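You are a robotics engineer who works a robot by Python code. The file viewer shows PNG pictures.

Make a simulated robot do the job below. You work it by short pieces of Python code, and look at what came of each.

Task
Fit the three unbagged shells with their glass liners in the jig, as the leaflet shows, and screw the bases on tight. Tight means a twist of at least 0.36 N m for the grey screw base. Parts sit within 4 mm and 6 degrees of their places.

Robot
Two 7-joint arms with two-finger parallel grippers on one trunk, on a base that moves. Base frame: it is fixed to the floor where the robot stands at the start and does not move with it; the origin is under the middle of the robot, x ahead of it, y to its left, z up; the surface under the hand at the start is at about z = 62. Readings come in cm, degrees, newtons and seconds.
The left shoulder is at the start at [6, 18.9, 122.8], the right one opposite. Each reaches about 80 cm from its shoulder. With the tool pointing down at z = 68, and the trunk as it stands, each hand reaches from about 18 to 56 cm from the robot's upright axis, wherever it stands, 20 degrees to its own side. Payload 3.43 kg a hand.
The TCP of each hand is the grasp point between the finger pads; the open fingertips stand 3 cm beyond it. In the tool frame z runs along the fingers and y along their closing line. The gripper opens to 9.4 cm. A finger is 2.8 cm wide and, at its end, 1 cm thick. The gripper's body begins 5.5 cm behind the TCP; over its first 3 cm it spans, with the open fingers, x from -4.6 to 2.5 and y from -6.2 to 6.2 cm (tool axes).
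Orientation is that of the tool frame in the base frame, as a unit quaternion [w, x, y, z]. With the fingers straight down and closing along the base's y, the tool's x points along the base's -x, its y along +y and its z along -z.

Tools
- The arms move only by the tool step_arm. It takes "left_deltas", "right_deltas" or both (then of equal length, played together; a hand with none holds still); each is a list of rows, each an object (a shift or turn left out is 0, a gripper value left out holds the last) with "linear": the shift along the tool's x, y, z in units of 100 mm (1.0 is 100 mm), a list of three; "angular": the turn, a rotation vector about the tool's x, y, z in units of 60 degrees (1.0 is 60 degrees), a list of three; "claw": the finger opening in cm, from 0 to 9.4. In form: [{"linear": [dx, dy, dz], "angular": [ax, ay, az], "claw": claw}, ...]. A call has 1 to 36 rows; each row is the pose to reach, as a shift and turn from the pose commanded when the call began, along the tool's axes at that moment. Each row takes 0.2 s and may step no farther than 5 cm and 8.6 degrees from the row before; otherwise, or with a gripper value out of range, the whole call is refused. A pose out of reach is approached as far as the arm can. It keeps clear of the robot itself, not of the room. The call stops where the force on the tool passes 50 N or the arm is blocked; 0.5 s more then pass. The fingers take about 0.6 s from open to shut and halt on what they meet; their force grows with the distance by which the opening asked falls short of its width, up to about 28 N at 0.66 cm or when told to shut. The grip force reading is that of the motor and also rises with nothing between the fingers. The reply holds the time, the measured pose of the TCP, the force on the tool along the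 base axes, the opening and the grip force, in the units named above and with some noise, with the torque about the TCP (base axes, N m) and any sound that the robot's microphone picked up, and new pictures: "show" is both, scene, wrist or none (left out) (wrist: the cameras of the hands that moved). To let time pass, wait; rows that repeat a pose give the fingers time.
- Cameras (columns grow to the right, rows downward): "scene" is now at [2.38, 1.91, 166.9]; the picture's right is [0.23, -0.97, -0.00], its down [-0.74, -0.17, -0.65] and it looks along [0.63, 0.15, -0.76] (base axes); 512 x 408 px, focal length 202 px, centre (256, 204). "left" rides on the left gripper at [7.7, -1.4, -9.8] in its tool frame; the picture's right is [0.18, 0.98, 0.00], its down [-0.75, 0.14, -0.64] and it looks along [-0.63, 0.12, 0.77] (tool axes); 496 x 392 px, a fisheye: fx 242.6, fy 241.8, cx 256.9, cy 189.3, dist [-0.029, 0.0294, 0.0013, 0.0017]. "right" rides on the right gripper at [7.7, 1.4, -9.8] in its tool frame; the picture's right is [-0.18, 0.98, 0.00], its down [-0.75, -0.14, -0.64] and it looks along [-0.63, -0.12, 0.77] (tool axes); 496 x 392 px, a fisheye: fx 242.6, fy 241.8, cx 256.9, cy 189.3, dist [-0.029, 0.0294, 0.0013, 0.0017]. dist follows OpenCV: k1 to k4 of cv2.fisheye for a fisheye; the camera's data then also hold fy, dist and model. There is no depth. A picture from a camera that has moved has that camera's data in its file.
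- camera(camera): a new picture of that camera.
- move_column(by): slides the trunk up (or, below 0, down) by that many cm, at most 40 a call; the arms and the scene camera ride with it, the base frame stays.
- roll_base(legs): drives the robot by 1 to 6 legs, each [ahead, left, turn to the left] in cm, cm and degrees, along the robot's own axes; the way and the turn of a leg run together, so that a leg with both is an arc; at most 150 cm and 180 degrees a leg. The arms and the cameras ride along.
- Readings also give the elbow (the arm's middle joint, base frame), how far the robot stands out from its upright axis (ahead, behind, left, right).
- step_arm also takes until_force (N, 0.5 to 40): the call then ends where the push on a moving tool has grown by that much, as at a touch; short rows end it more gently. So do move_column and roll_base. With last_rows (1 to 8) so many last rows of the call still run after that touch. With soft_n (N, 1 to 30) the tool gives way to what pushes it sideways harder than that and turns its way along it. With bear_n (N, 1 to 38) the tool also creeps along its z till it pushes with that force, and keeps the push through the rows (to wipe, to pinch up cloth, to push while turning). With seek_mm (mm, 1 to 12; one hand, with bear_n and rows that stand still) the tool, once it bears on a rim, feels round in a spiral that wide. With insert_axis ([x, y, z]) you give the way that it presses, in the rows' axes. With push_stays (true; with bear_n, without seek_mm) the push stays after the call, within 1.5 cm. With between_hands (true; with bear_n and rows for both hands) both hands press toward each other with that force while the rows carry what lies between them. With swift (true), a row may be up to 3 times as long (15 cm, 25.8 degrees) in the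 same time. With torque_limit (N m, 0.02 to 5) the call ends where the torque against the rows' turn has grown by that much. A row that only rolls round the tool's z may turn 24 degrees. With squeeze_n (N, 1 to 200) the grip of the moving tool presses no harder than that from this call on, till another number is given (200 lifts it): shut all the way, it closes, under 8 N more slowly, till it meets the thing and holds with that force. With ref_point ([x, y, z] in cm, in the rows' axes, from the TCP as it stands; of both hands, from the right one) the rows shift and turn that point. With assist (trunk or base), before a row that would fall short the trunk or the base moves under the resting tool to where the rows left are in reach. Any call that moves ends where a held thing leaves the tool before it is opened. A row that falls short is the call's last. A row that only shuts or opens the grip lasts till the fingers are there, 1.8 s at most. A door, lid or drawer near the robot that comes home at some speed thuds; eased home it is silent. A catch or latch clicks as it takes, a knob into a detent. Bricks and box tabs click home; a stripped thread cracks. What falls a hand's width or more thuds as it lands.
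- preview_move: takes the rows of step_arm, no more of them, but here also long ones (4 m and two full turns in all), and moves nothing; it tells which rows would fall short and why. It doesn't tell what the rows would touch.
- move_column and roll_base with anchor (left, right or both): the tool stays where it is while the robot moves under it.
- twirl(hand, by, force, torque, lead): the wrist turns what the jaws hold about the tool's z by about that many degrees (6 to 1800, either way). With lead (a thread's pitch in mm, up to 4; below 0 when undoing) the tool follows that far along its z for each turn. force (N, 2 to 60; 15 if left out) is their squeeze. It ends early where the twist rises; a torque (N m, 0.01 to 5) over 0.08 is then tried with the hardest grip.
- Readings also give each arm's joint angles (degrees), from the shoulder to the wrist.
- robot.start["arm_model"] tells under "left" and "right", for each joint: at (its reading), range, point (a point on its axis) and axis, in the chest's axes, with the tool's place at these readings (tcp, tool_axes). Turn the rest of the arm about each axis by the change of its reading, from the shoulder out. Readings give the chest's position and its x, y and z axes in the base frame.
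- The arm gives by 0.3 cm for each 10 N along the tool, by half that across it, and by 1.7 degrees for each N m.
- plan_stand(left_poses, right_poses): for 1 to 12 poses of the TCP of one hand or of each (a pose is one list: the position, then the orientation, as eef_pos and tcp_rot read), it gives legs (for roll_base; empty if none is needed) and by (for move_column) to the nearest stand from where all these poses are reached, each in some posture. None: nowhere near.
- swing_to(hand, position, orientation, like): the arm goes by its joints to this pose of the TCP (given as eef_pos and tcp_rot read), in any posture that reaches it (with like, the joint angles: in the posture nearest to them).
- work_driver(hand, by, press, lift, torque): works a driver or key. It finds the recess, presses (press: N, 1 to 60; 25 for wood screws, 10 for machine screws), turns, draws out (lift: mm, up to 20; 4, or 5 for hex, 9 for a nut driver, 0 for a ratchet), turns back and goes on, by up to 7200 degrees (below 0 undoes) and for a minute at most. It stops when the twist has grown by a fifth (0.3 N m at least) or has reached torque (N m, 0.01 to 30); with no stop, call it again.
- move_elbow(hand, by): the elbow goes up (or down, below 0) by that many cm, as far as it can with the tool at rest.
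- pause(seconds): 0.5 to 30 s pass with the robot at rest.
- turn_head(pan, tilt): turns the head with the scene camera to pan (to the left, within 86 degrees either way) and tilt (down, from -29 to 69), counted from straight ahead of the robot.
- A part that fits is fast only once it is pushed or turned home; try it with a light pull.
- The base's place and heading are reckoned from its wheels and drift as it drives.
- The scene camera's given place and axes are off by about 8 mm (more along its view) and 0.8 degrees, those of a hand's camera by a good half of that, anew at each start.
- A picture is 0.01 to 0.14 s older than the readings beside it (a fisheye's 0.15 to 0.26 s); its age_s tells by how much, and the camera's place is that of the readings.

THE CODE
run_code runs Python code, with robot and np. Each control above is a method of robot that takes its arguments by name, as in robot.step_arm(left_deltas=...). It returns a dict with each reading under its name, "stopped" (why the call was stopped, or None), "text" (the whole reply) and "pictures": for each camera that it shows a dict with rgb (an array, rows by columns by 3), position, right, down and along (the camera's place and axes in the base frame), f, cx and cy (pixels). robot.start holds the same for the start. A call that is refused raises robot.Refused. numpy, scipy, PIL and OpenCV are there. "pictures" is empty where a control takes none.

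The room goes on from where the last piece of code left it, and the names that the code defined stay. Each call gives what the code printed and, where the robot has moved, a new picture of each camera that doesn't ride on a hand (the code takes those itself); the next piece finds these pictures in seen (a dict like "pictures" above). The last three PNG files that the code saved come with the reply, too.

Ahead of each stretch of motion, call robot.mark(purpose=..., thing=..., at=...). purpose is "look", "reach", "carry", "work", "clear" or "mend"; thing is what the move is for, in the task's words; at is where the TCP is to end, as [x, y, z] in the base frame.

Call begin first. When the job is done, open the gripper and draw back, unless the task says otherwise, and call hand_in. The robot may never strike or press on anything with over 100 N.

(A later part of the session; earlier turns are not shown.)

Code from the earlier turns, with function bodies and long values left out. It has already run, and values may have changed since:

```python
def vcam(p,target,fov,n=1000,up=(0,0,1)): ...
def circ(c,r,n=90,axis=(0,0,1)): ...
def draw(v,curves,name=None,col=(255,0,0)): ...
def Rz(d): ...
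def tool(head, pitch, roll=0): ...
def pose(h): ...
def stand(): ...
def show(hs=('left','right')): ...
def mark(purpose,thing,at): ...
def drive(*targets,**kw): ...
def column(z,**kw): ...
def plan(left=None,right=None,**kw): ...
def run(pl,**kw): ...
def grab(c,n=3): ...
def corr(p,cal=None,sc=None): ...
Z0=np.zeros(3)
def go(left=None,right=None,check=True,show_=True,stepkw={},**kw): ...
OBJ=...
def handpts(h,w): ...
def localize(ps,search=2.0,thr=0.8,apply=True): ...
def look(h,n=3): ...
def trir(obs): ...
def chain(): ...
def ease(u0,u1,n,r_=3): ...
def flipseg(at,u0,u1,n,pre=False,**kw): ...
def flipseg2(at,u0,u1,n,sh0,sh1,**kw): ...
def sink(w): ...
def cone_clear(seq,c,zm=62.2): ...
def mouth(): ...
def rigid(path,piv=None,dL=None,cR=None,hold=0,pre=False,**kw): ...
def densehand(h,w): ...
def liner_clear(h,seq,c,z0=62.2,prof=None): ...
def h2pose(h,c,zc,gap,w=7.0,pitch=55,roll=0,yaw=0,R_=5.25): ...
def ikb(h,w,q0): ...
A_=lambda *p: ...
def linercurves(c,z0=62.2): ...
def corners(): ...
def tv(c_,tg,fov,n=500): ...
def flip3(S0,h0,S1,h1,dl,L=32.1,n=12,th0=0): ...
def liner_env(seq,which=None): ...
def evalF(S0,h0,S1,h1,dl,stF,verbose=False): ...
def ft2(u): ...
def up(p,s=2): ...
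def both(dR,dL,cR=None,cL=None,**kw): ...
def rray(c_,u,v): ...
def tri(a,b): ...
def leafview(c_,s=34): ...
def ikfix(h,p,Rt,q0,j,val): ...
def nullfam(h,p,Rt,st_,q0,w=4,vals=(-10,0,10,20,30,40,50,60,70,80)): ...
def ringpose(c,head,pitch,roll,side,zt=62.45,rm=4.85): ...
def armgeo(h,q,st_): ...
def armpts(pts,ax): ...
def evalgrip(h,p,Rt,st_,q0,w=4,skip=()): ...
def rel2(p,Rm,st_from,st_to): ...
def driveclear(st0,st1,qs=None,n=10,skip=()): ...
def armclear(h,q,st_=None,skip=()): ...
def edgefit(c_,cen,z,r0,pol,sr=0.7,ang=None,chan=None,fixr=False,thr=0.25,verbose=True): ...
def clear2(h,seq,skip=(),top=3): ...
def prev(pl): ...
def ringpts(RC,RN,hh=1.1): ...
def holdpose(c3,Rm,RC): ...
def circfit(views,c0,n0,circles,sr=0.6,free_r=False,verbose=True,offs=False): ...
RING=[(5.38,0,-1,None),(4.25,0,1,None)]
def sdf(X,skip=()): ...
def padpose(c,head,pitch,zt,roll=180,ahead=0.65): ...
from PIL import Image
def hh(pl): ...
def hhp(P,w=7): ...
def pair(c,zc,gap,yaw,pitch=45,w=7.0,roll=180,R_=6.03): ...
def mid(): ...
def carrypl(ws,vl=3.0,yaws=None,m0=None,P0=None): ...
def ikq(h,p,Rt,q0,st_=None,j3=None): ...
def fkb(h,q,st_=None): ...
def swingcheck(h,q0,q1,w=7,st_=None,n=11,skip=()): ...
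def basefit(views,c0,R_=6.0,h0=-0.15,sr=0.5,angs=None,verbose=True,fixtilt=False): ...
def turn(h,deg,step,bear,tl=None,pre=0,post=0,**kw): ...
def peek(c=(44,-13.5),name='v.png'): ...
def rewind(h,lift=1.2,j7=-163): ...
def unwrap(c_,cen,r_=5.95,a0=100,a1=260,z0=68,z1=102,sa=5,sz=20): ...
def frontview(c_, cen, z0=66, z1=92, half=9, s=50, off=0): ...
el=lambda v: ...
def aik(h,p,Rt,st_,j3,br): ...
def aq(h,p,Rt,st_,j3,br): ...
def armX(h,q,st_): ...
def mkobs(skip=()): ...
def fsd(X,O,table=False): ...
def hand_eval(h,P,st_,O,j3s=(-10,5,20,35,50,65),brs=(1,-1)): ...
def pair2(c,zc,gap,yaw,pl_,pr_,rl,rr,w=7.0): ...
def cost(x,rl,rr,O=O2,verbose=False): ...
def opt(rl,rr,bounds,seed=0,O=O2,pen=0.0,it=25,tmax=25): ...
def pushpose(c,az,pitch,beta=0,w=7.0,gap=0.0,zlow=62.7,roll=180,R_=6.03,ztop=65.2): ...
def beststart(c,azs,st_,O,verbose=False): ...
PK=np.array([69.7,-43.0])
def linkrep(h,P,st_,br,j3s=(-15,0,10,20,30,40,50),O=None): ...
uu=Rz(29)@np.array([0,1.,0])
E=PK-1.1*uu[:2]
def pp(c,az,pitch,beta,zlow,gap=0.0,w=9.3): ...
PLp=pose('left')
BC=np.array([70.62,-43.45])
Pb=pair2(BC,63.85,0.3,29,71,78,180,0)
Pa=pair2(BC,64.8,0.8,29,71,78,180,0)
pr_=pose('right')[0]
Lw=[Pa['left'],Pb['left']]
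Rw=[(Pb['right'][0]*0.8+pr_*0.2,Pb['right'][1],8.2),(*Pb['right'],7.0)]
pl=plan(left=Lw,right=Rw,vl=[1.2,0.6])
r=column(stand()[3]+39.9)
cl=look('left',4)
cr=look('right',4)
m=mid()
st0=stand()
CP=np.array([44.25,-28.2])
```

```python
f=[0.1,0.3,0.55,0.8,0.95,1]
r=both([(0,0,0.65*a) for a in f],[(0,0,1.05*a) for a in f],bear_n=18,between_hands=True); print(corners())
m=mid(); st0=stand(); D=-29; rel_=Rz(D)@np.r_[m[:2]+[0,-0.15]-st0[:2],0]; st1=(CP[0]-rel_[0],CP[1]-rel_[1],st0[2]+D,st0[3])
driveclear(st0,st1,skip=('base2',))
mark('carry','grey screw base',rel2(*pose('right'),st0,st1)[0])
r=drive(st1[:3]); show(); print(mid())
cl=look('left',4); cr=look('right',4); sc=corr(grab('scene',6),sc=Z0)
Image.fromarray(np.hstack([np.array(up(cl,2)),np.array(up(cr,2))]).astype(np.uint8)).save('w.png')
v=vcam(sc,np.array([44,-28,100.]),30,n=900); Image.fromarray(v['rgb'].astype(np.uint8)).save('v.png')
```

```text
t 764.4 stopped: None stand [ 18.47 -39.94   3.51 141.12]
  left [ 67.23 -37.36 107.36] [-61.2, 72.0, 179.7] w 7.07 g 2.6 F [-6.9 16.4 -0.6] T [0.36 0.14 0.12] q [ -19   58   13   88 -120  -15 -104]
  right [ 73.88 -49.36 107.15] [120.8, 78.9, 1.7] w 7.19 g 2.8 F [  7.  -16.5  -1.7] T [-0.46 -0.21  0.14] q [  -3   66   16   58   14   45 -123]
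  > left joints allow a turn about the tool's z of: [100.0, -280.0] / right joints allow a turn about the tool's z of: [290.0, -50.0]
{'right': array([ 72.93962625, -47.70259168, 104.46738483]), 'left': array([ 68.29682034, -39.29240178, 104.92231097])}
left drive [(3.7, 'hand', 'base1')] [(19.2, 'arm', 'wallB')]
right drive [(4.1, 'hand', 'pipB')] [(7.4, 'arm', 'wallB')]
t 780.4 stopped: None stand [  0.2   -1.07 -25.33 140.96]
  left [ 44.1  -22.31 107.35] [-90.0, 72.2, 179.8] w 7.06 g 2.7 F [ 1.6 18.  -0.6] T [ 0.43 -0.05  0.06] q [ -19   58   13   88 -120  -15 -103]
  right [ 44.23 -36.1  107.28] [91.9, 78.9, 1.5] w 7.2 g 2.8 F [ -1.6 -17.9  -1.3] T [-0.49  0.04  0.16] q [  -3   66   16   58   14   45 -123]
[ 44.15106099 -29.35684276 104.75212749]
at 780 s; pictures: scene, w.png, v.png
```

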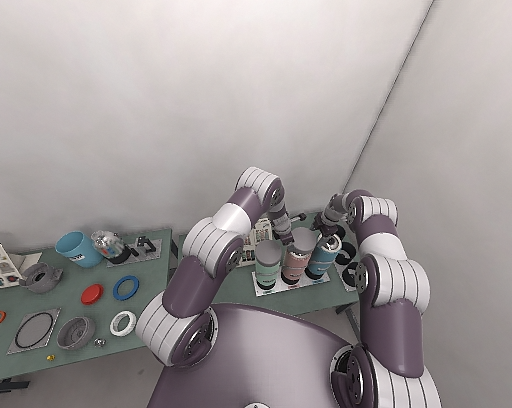

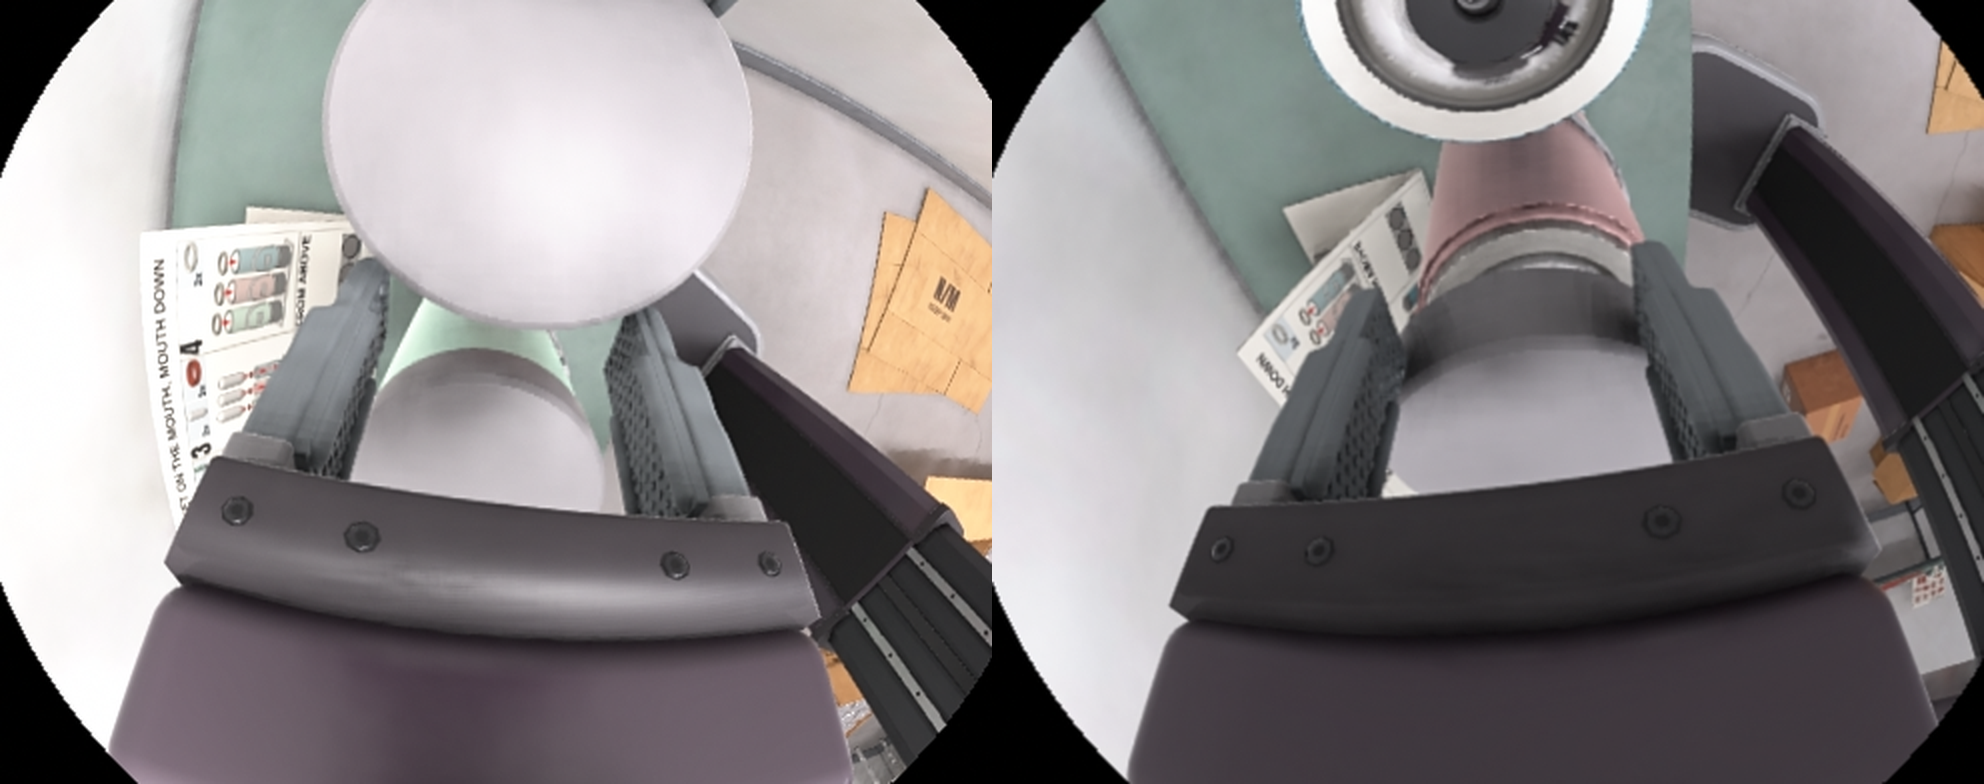

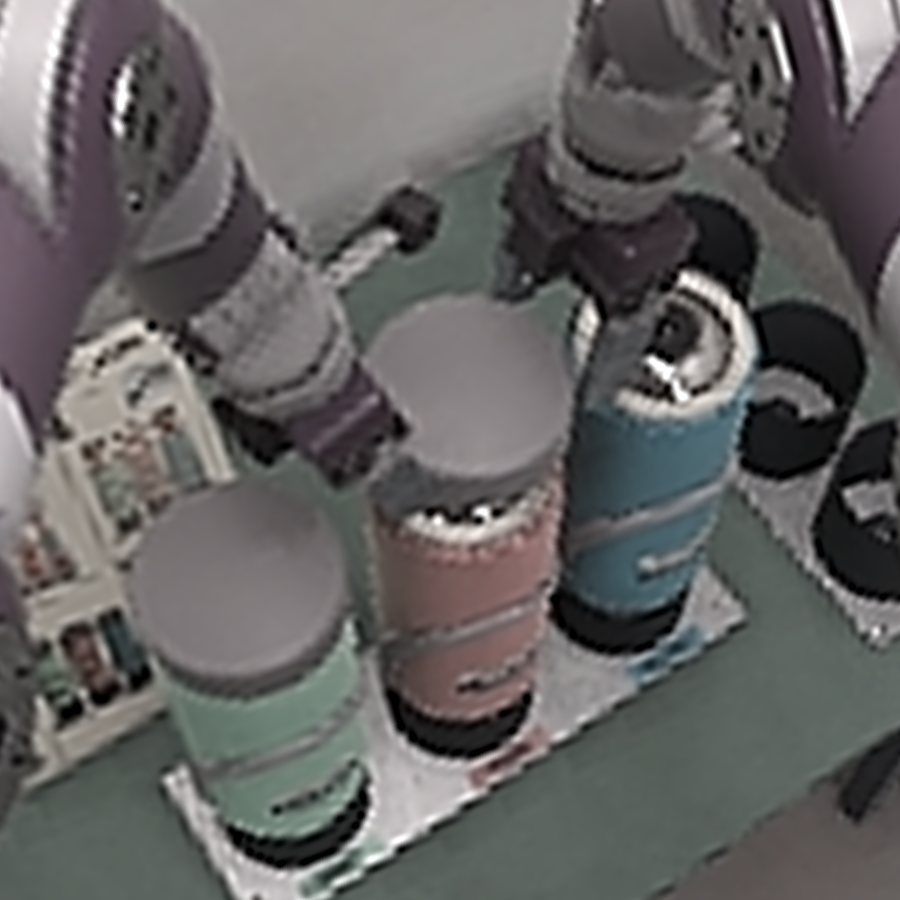

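```python
m=mid(); print(corners())
circfit([cr],np.array([44.3,-43.3,99.0]),np.array([0,0,1.]),RING)
edgefit(cr,(44.3,-43.3),99.0,4.25,+1,sr=0.9,ang=np.arange(10,170,3)); edgefit(cr,(44.3,-43.3),99.0,5.38,-1,sr=0.5,ang=np.arange(10,170,3),chan=[1,0,0])
a,_=edgefit(cr,(44.25,-28.6),99.0,5.38,-1,sr=0.7,ang=np.arange(215,335,3),chan=[0,1,0],fixr=True)
for z in (1.0,1.2,1.4): b,_=edgefit(cl,m,m[2]+z,6.0,-1,sr=0.6,chan=[1,-1,0.3]); basefit([cl],[m[0],m[1],m[2]+z+0.1],fixtilt=True)
v=vcam(cr,np.array([44.2,-32,101.]),60,n=1000,up=(0,1,0))
draw(v,[circ(np.r_[a,99.0],5.38),circ(np.array([m[0],m[1]-0.1,m[2]+1.15]),6.02),circ(np.array([m[0],m[1]-0.1,m[2]-1.8]),6.02)],name='v.png')
```

```text
{'right': array([ 44.19985447, -34.19456882, 104.59625968]), 'left': array([ 44.10226751, -24.51911669, 104.90799531])}
centre [ 43.48 -43.88  98.95] tilt s,t deg [-0.1  1.5] offs [] inl 71 / 72
c [ 43.48 -43.93] r 4.25 inl 53 / 54
c [ 43.48 -43.95] r 5.37 inl 53 / 54
c [ 44.69 -28.29] r 5.38 inl 11 / 40
c [ 44.03 -29.51] r 6.15 inl 54 / 90
base centre [ 44.07 -29.43 106.24] tilt [0. 0.] inl 61 / 81
c [ 44.05 -29.47] r 6.06 inl 54 / 90
base centre [ 44.07 -29.43 106.24] tilt [0. 0.] inl 61 / 80
c [ 44.07 -29.44] r 5.96 inl 54 / 90
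base centre [ 44.07 -29.43 106.24] tilt [0. 0.] inl 60 / 81
at 780 s; pictures: v.png
```

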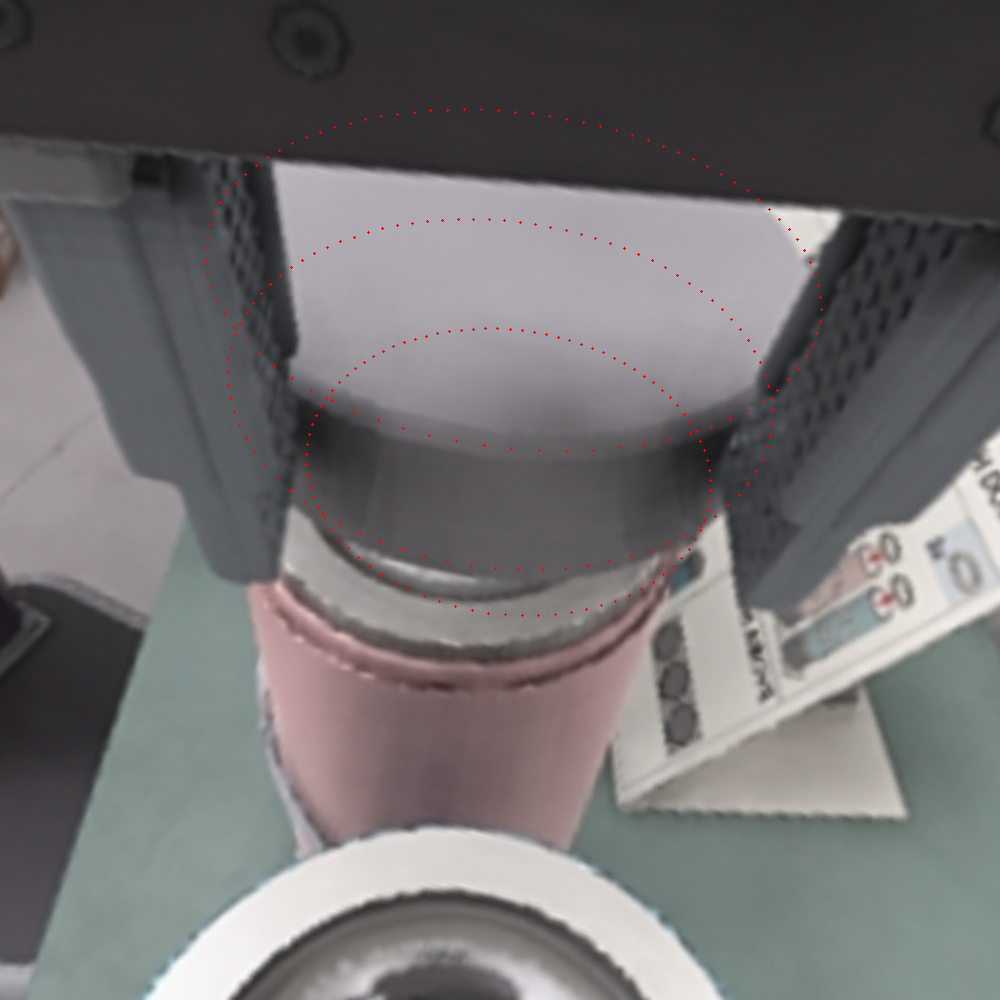

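```python
c0=np.array([43.4,-28.93])
a,_=edgefit(cr,c0,99.0,5.38,-1,sr=0.4,ang=np.arange(220,325,3),chan=[0,1,0],fixr=True)
a2,_=edgefit(cr,c0,99.0,4.25,+1,sr=0.4,ang=np.arange(230,290,3),chan=[0,1,0],fixr=True)
b,_=edgefit(cr,(44.15,-29.55),m[2]+1.1,6.02,-1,sr=0.35,ang=np.arange(238,305,2),fixr=True)
basefit([cl],[43.4,-14.0,101.2],fixtilt=True,sr=0.8,angs=[np.arange(195,345,3)])
draw(v,[circ(np.r_[a,99.0],5.38),circ(np.r_[a,99.0],4.25),circ(np.r_[b,m[2]+1.1],6.02),circ(np.r_[b,m[2]-1.9],6.02)],name='v.png')
ps=[grab('scene',6),grab('right',4),grab('left',4)]; localize(ps,apply=False)
```

```text
c [ 43.48 -29.16] r 5.38 inl 32 / 35
c [ 43.49 -29.14] r 4.25 inl 20 / 20
c [ 44.05 -29.62] r 6.02 inl 34 / 34
base centre [ 43.22 -14.16 102.72] tilt [0. 0.] inl 13 / 27
shift [ 0.1  -0.05  1.06] n [ 4  7 13] med px 0.23 sd [0.03 0.18 0.15]
at 780 s; pictures: v.png
```

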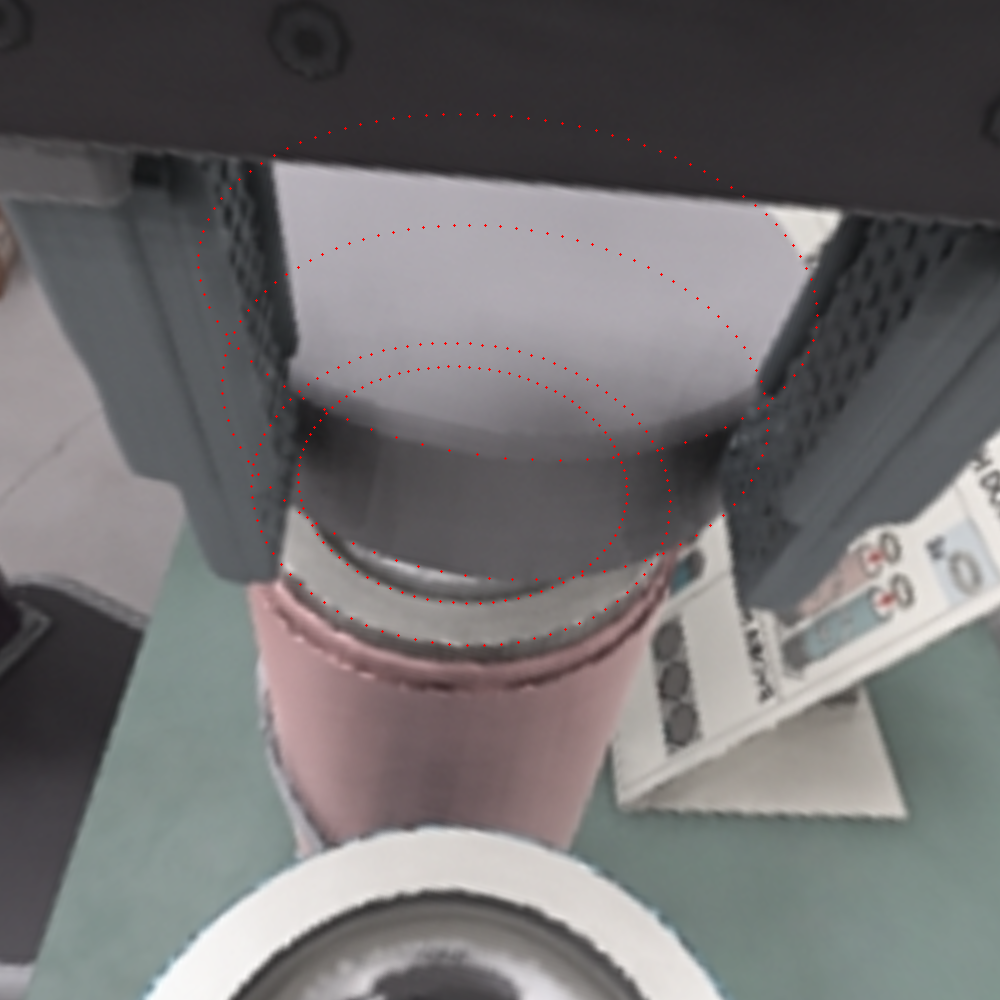

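```python
mark('carry','grey screw base',pose('right')[0]+[-0.58,0.4,-3.3])
f=[0.12,0.35,0.65,0.9,1,1,1,1,1,1,1]; z=[0.03,0.15,0.4,0.8,1.25,1.7,2.15,2.6,2.95,3.2,3.3]
dR=[(-0.58*a,0.4*a,-b) for a,b in zip(f,z)]; dL=[(-0.58*a,0.4*a,-b-0.08*a) for a,b in zip(f,z)]
r=both(dR,dL,bear_n=18,between_hands=True); m=mid(); print(corners(),m)
cl=look('left',4); cr=look('right',4)
Image.fromarray(np.hstack([np.array(up(cl,2)),np.array(up(cr,2))]).astype(np.uint8)).save('w.png')
circfit([cr],np.array([43.48,-43.9,99.0]),np.array([0,0,1.]),RING)
b,_=edgefit(cr,m[:2]+[-0.1,-0.26],m[2]+1.1,6.02,-1,sr=0.35,ang=np.arange(238,305,2),fixr=True)
basefit([cl],[m[0],m[1],m[2]+1.4],fixtilt=True)
v=vcam(cr,np.array([43.5,-33,100.]),60,n=1000,up=(0,1,0))
draw(v,[circ(np.r_[a,99.0],5.38),circ(np.r_[b,m[2]+1.1],6.02),circ(np.r_[b,m[2]-1.9],6.02),circ(np.r_[a,97.9],6.0)],name='v.png')
```

```text
t 783.1 stopped: None stand [  0.16  -1.01 -25.33 140.96]
  left [ 43.58 -21.88 104.15] [-89.5, 72.1, -179.8] w 7.06 g 2.3 F [ 2.2 19.2  0.1] T [ 0.47 -0.    0.13] q [ -19   60   19   82 -112  -14 -112]
  right [ 43.59 -35.59 104.08] [91.4, 78.8, 1.0] w 7.2 g 3.0 F [ -1.4 -18.8  -0.7] T [-0.55  0.05  0.23] q [  -3   70   17   56   15   42 -124]
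  > left joints allow a turn about the tool's z of: [100.0, -290.0] / right joints allow a turn about the tool's z of: [290.0, -50.0]
{'right': array([ 43.57176658, -33.68149196, 101.39839854]), 'left': array([ 43.59380926, -24.08314322, 101.70891752])} [ 43.58278792 -28.88231759 101.55365803]
centre [ 43.41 -43.65  98.94] tilt s,t deg [-0.6  2.1] offs [] inl 73 / 75
c [ 43.42 -29.08] r 6.02 inl 32 / 34
base centre [ 43.57 -29.01 103.13] tilt [0. 0.] inl 67 / 84
at 783 s; pictures: scene, w.png, v.png
```

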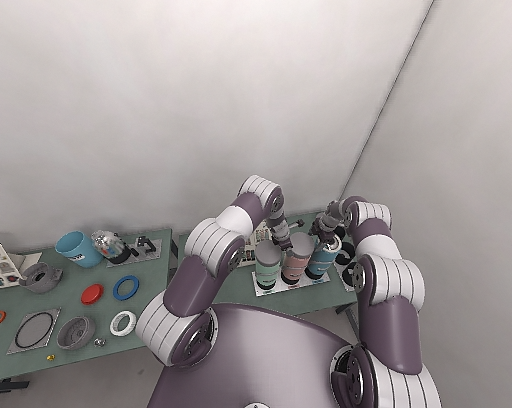

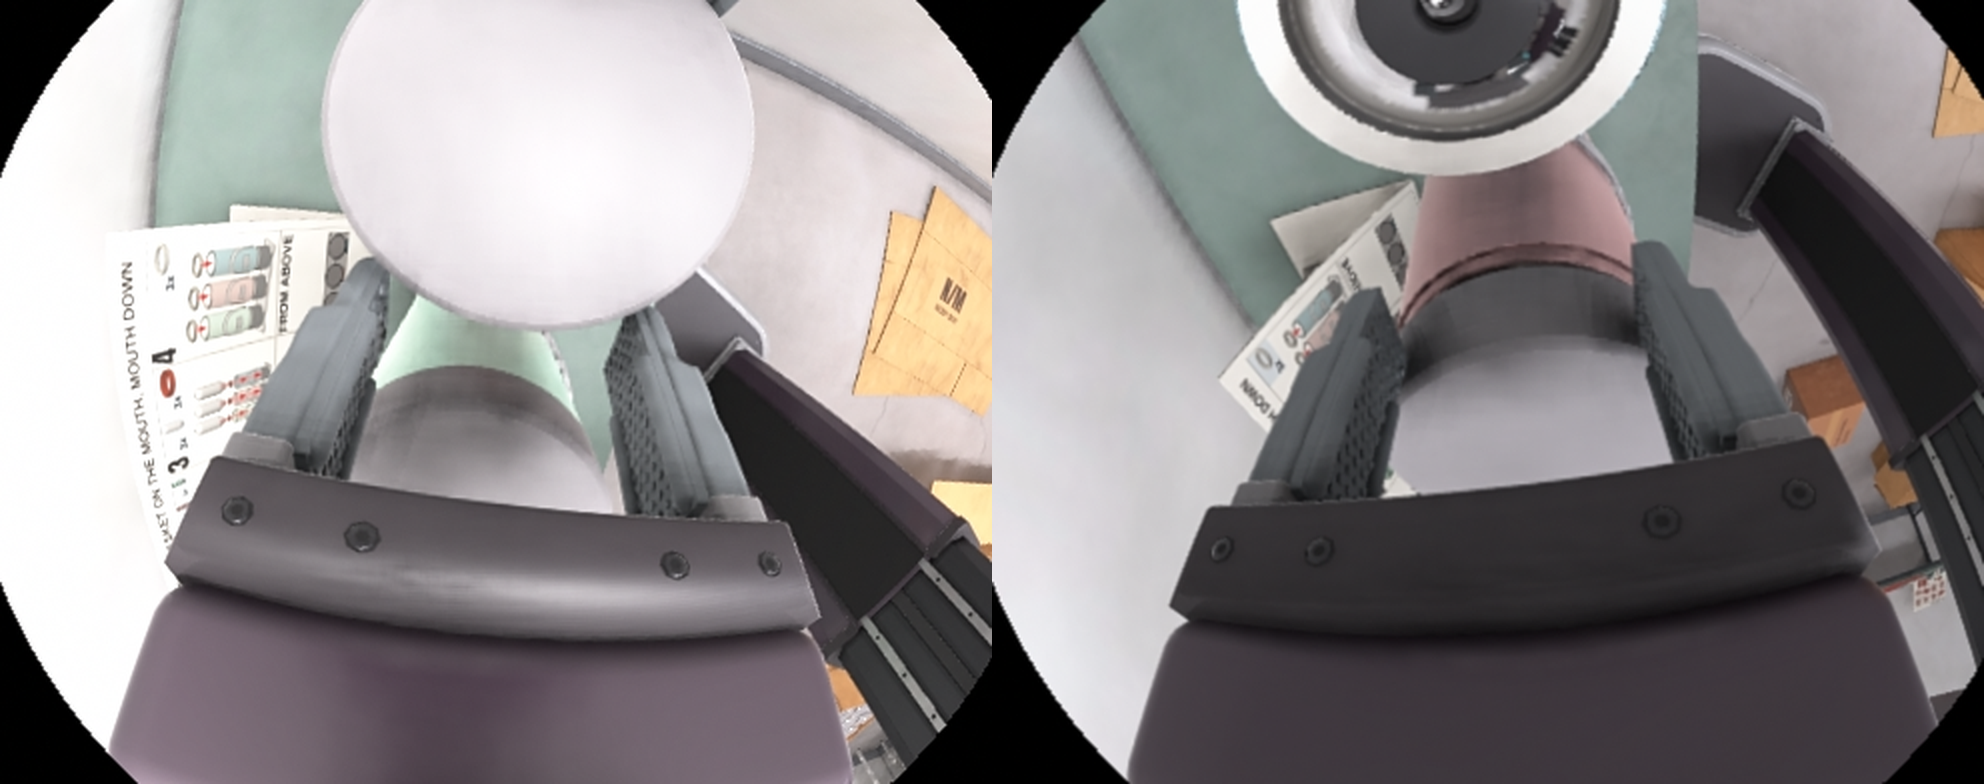

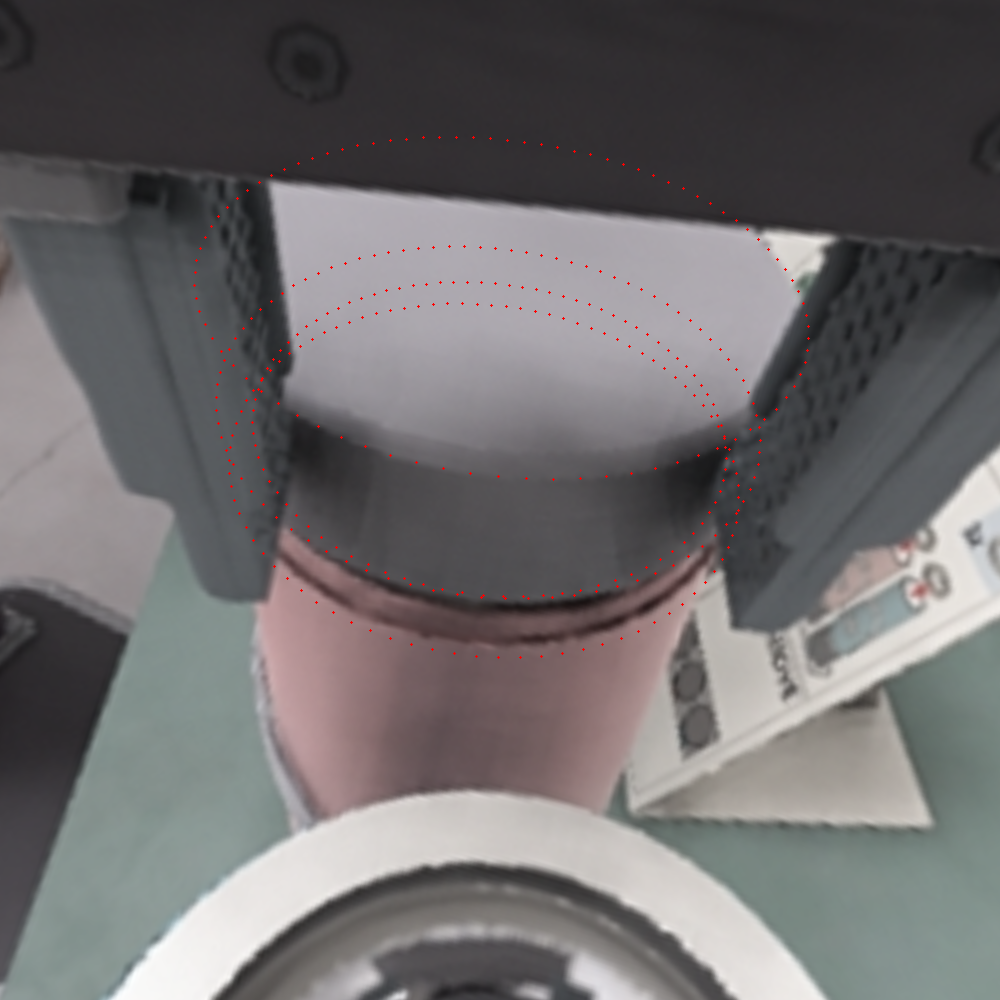

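```python
mark('carry','grey screw base',pose('right')[0]+[0,0.12,-1.3])
ds=[(0,0.12*min(1,(i+1)/3),-0.15*(i+1)) for i in range(14)]
r=both(ds,ds,bear_n=18,between_hands=True,until_force=2.5); m=mid(); print(corners(),m)
cl=look('left',4); cr=look('right',4)
Image.fromarray(np.hstack([np.array(up(cl,2)),np.array(up(cr,2))]).astype(np.uint8)).save('w.png')
circfit([cr],np.array([43.48,-43.9,99.0]),np.array([0,0,1.]),RING)
basefit([cl],[m[0],m[1],m[2]+1.4],fixtilt=True)
v=vcam(cr,np.array([43.5,-33,100.]),60,n=1000,up=(0,1,0)); Image.fromarray(v['rgb'].astype(np.uint8)).save('v.png')
```

```text
t 784.1 stopped: stopped in row 3 (right hand): the force on the tool changed by as much as was asked; the commanded pose now lies on the row's line, as far along as the tool got stand [ 7.0000e-02 -1.0600e+00 -2.5330e+01  1.4106e+02]
  left [ 43.43 -21.59 103.77] [-90.2, 72.5, 179.2] w 7.0 g 0.8 F [ 1.9  3.6 -0.7] T [0.09 0.   0.12] q [ -19   61   19   83 -112  -13 -112]
  right [ 43.64 -35.54 103.73] [91.8, 79.1, 1.3] w 7.12 g 1.0 F [-2.2 -3.7 -0.8] T [-0.11  0.01  0.1 ] q [  -3   70   17   56   15   42 -124]
  > left joints allow a turn about the tool's z of: [100.0, -290.0] / right joints allow a turn about the tool's z of: [290.0, -50.0] / stopped in row 3 (right hand): the force on the tool changed by as much as was asked; the commanded pose now lies on the row's line, as far along as the tool got
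{'right': array([ 43.61330588, -33.65063613, 101.03781002]), 'left': array([ 43.43985784, -23.77813694, 101.31485438])} [ 43.52658186 -28.71438654 101.1763322 ]
centre [ 43.43 -43.73  98.89] tilt s,t deg [-0.6  1.5] offs [] inl 73 / 75
base centre [ 43.42 -28.93 102.54] tilt [0. 0.] inl 29 / 83
at 784 s; pictures: scene, w.png, v.png
```

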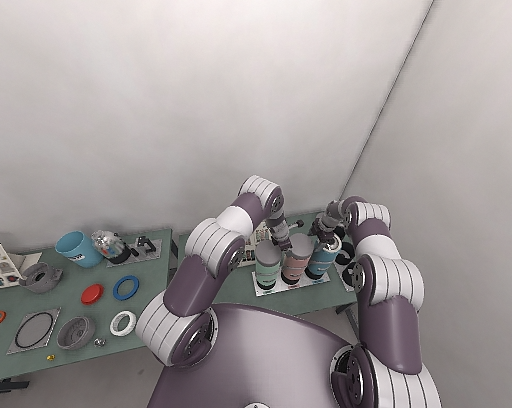

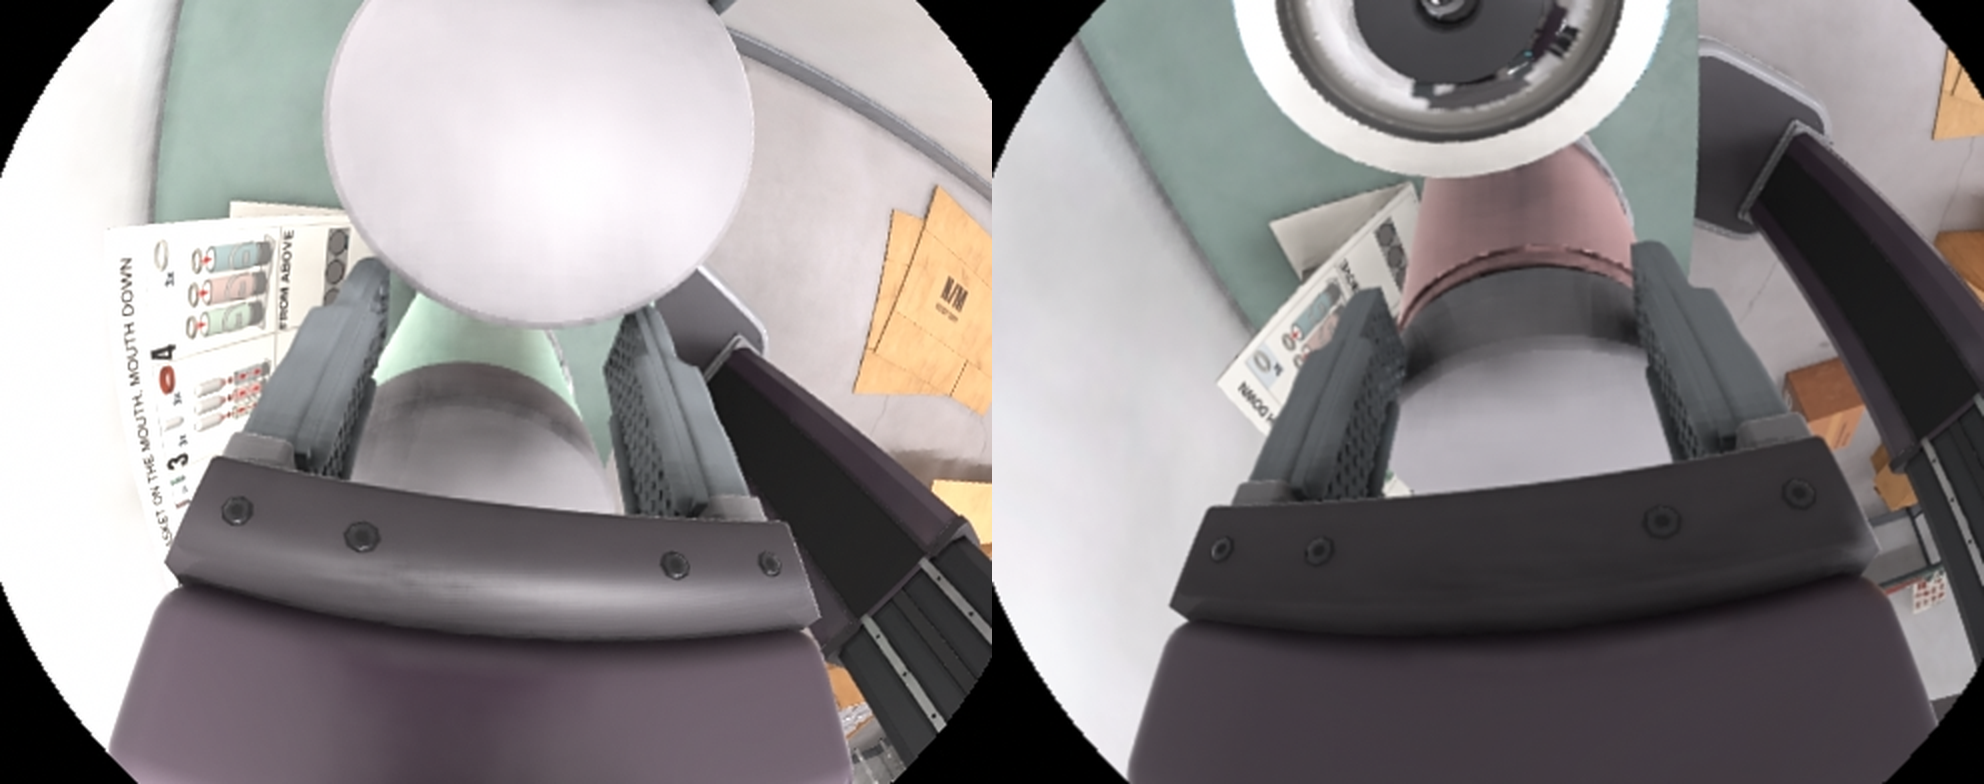

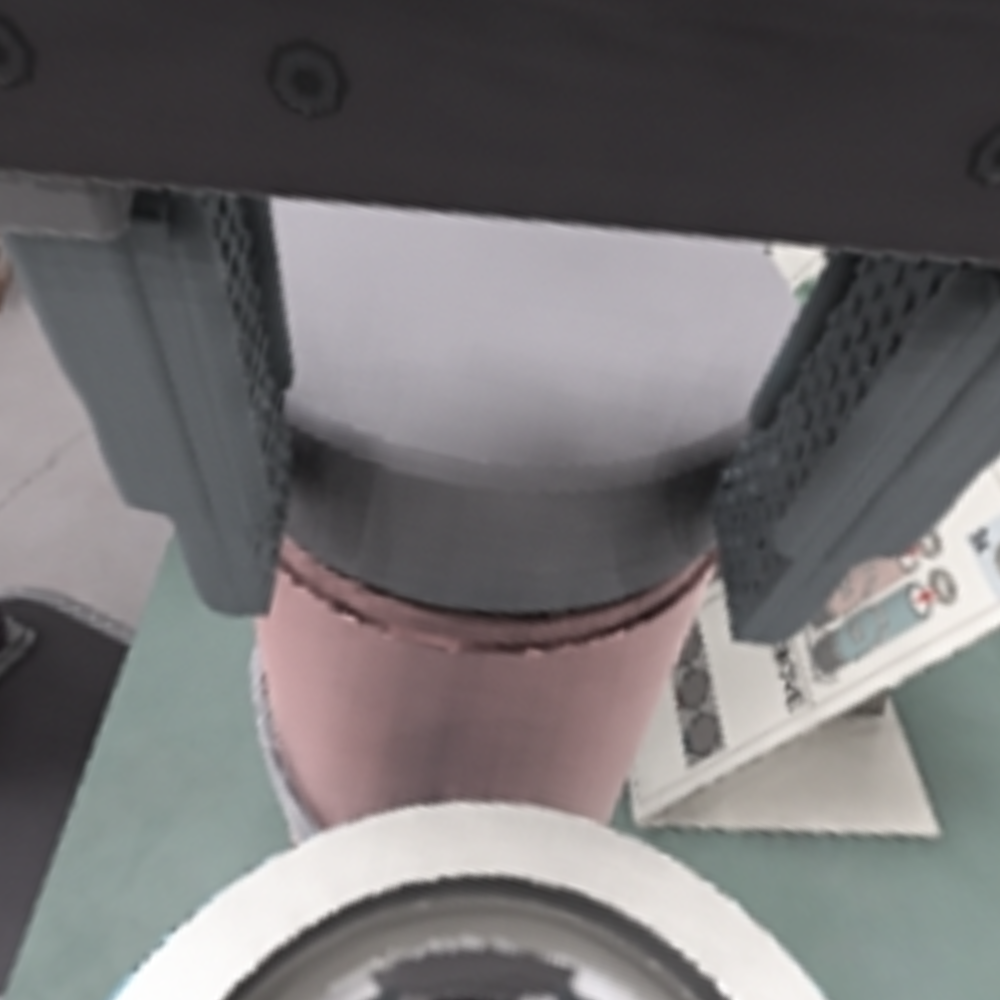

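```python
ds=[(0,-0.05,-z) for z in (0,0.1,0.25,0.45,0.62,0.76,0.85,0.85,0.85)]
r=both(ds,ds,bear_n=10,between_hands=True); m=mid(); print(corners(),m,r['left_mean force'],r['right_mean force'])
cl=look('left',4); cr=look('right',4)
basefit([cl],[m[0],m[1],m[2]+1.4],fixtilt=True)
v=vcam(cr,np.array([43.5,-33,100.]),60,n=1000,up=(0,1,0)); Image.fromarray(v['rgb'].astype(np.uint8)).save('v.png')
```

```text
t 786.1 stopped: None stand [-6.0000e-02 -9.1000e-01 -2.5330e+01  1.4113e+02]
  left [ 43.45 -21.81 103.28] [-90.1, 72.3, 179.4] w 7.11 g 2.8 F [-0.4  9.   6.6] T [ 0.06 -0.04  0.04] q [ -19   62   19   81 -112  -14 -111]
  right [ 43.55 -35.65 103.46] [90.8, 79.0, 0.3] w 7.08 g 3.8 F [-2.  -9.6  6.1] T [-0.11  0.06  0.05] q [  -3   72   17   54   15   43 -124]
  > left joints allow a turn about the tool's z of: [100.0, -290.0] / right joints allow a turn about the tool's z of: [290.0, -50.0]
{'right': array([ 43.53082961, -33.74918573, 100.77207199]), 'left': array([ 43.46350197, -24.01067034, 100.83407521])} [ 43.49716579 -28.87992804 100.8030736 ] [-3.23, 8.99, 6.5] [1.42, -9.26, 7.03]
base centre [ 43.44 -29.17 101.68] tilt [0. 0.] inl 39 / 83
at 786 s; pictures: scene, v.png
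```

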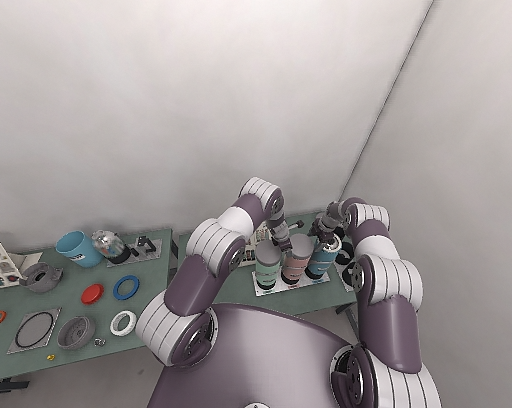

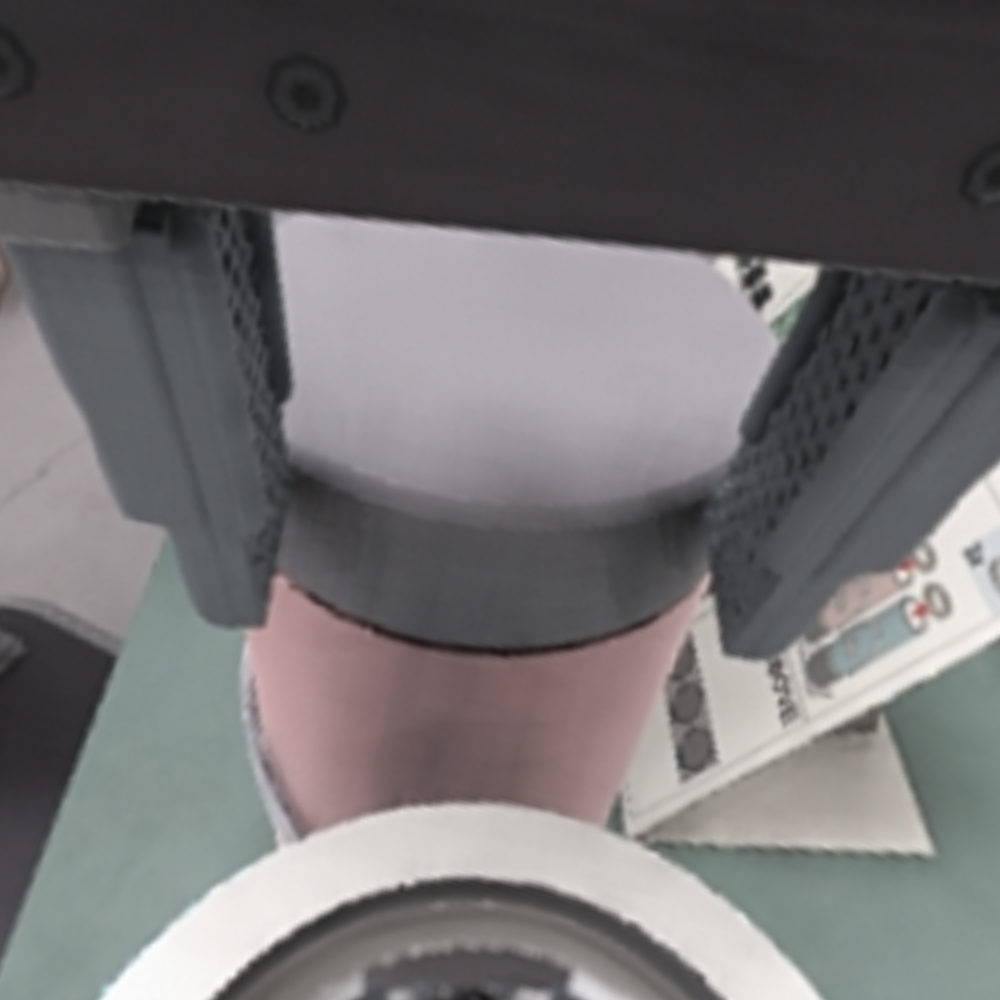

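```python
mark('clear','grey screw base',pose('right')[0]+[0,-0.3,0.5])
r=both([(0,-0.15,0.3),(0,-0.3,0.4),(0,-0.3,0.5)],[(0,0.15,0.3),(0,0.25,0.4),(0,0.25,0.5)],cR=[8.6,None,None],cL=[8.6,None,None])
cl=look('left',4); x=basefit([cl],[43.45,-29.0,101.6],fixtilt=True); CPn=np.array([43.44,-29.0])
pL,RL=pose('left'); pR,RR=pose('right'); st0=stand()
for hd in range(-180,180,5):
    q,ov=aq('right',np.r_[CPn,106],tool(hd,90,0),st0,16,1)
    if -166<q[6]<=-161: HD=hd; print(hd,q.round(),ov)
Rv=tool(HD,90,0)
Lw=[(pL+[0,0.3,3.5],RL,8.6),(pL+[0,9,5],tool(-90,62,180),7.8),(pL+[0,14,5],tool(-90,58,180),7.2),(pL+[0,14.3,5],tool(-90,58,180),7.0)]
Rw=[(pR+[0,0,3.2],RR,8.6),(pR+[0,1.5,3.6],tool(91+(HD-91)*0.4,82,0),8.6),(np.r_[CPn+[0,-1.5],106.6],tool(91+(HD-91)*0.85,88,0),8.6),(np.r_[CPn,105.8],Rv,8.6)]
pl=plan(left=Lw,right=Rw,vl=[1.5,3.5,3,1.5]); prev(pl); hh(pl)
for h in pl: print(h,min(float((handpts(h,8.6)@R_.T+p)[:,2].min()) for p,R_,_ in pl[h][3:]))
```

```text
t 787.2 stopped: None stand [ 8.0000e-02 -9.6000e-01 -2.5330e+01  1.4096e+02]
  left [ 43.38 -21.9  103.54] [-90.2, 71.9, 179.2] w 8.59 g 0.1 F [-0.5 -0.9 -0.2] T [-0.01  0.   -0.03] q [ -19   61   20   81 -110  -14 -113]
  right [ 43.56 -35.65 103.53] [91.1, 78.9, 0.6] w 8.57 g 0.0 F [0.6 0.5 0.4] T [ 0.01 -0.03 -0.01] q [  -3   71   17   55   15   42 -124]
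  > left joints allow a turn about the tool's z of: [100.0, -290.0] / right joints allow a turn about the tool's z of: [290.0, -50.0]
base centre [ 43.36 -29.12 101.59] tilt [0. 0.] inl 40 / 86
155 [ -15.   62.   16.   72.   -0.   30. -165.] -9.3593613003275
14 every row is in reach
hand-hand 4.5 at 0 end 10.8
left 103.40284084515973
right 102.79999999999998
at 787 s; pictures: scene
```

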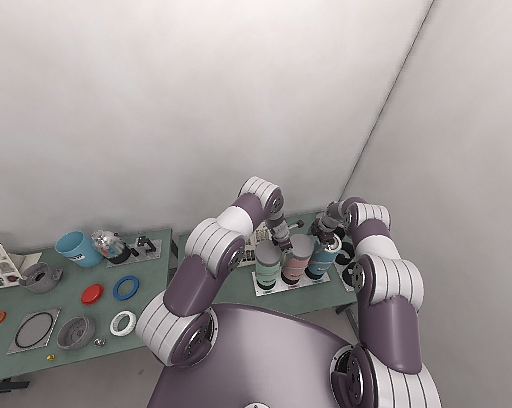

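```python
for i in range(4): print(i,(pl['left'][i][0]-pL).round(1),(pl['right'][i][0]-pR).round(1))
assert all(np.hypot(*(pl[h][i][0]-p0)[:2])<0.6 or (pl[h][i][0]-p0)[2]>2 for h,p0 in(('left',pL),('right',pR)) for i in range(5))
mark('reach','grey screw base',np.r_[CPn,105.8])
r=run(pl); show()
cr=look('right',4); cl=look('left',4); sc=corr(grab('scene',10),sc=Z0)
x=basefit([cr],[43.44,-29.0,101.6],fixtilt=True); basefit([cr],[43.44,-29.0,101.6])
Image.fromarray(np.hstack([np.array(up(cl,2)),np.array(up(cr,2))]).astype(np.uint8)).save('w.png')
uP0=unwrap(sc,(43.5,-29.0),sa=4,sz=16); scP0=sc; Image.fromarray(uP0).save('u.png')
```

```text
0 [0.  0.  0.3] [ 0.  -0.   0.3]
1 [0.  0.1 1. ] [ 0.  -0.   0.9]
2 [0.  0.4 2.1] [0.  0.  1.9]
3 [0.  1.4 3.2] [0.  0.2 2.8]
t 791.1 stopped: None stand [ 1.4000e-01 -8.1000e-01 -2.5330e+01  1.4104e+02]
  left [ 43.54  -7.35 108.56] [-90.3, 58.1, 180.0] w 7.03 g 0.1 F [ 0.4  0.6 -0.5] T [-0.01 -0.02  0.02] q [   6   29   59   82  -88  -30 -161]
  right [ 43.52 -28.84 105.83] [154.7, 89.8, 0.0] w 8.57 g 0.1 F [ 0.1 -0.4  0.6] T [-0.   -0.01  0.02] q [ -15   59   24   65    0   32 -165]
  > left joints allow a turn about the tool's z of: [40.0, -350.0] / right joints allow a turn about the tool's z of: [330.0, 0.0]
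base centre [ 43.55 -29.22 101.73] tilt [0. 0.] inl 27 / 58
base centre [ 43.77 -28.88 101.14] tilt [7.4 0.5] inl 35 / 60
at 791 s; pictures: scene, w.png, u.png
```

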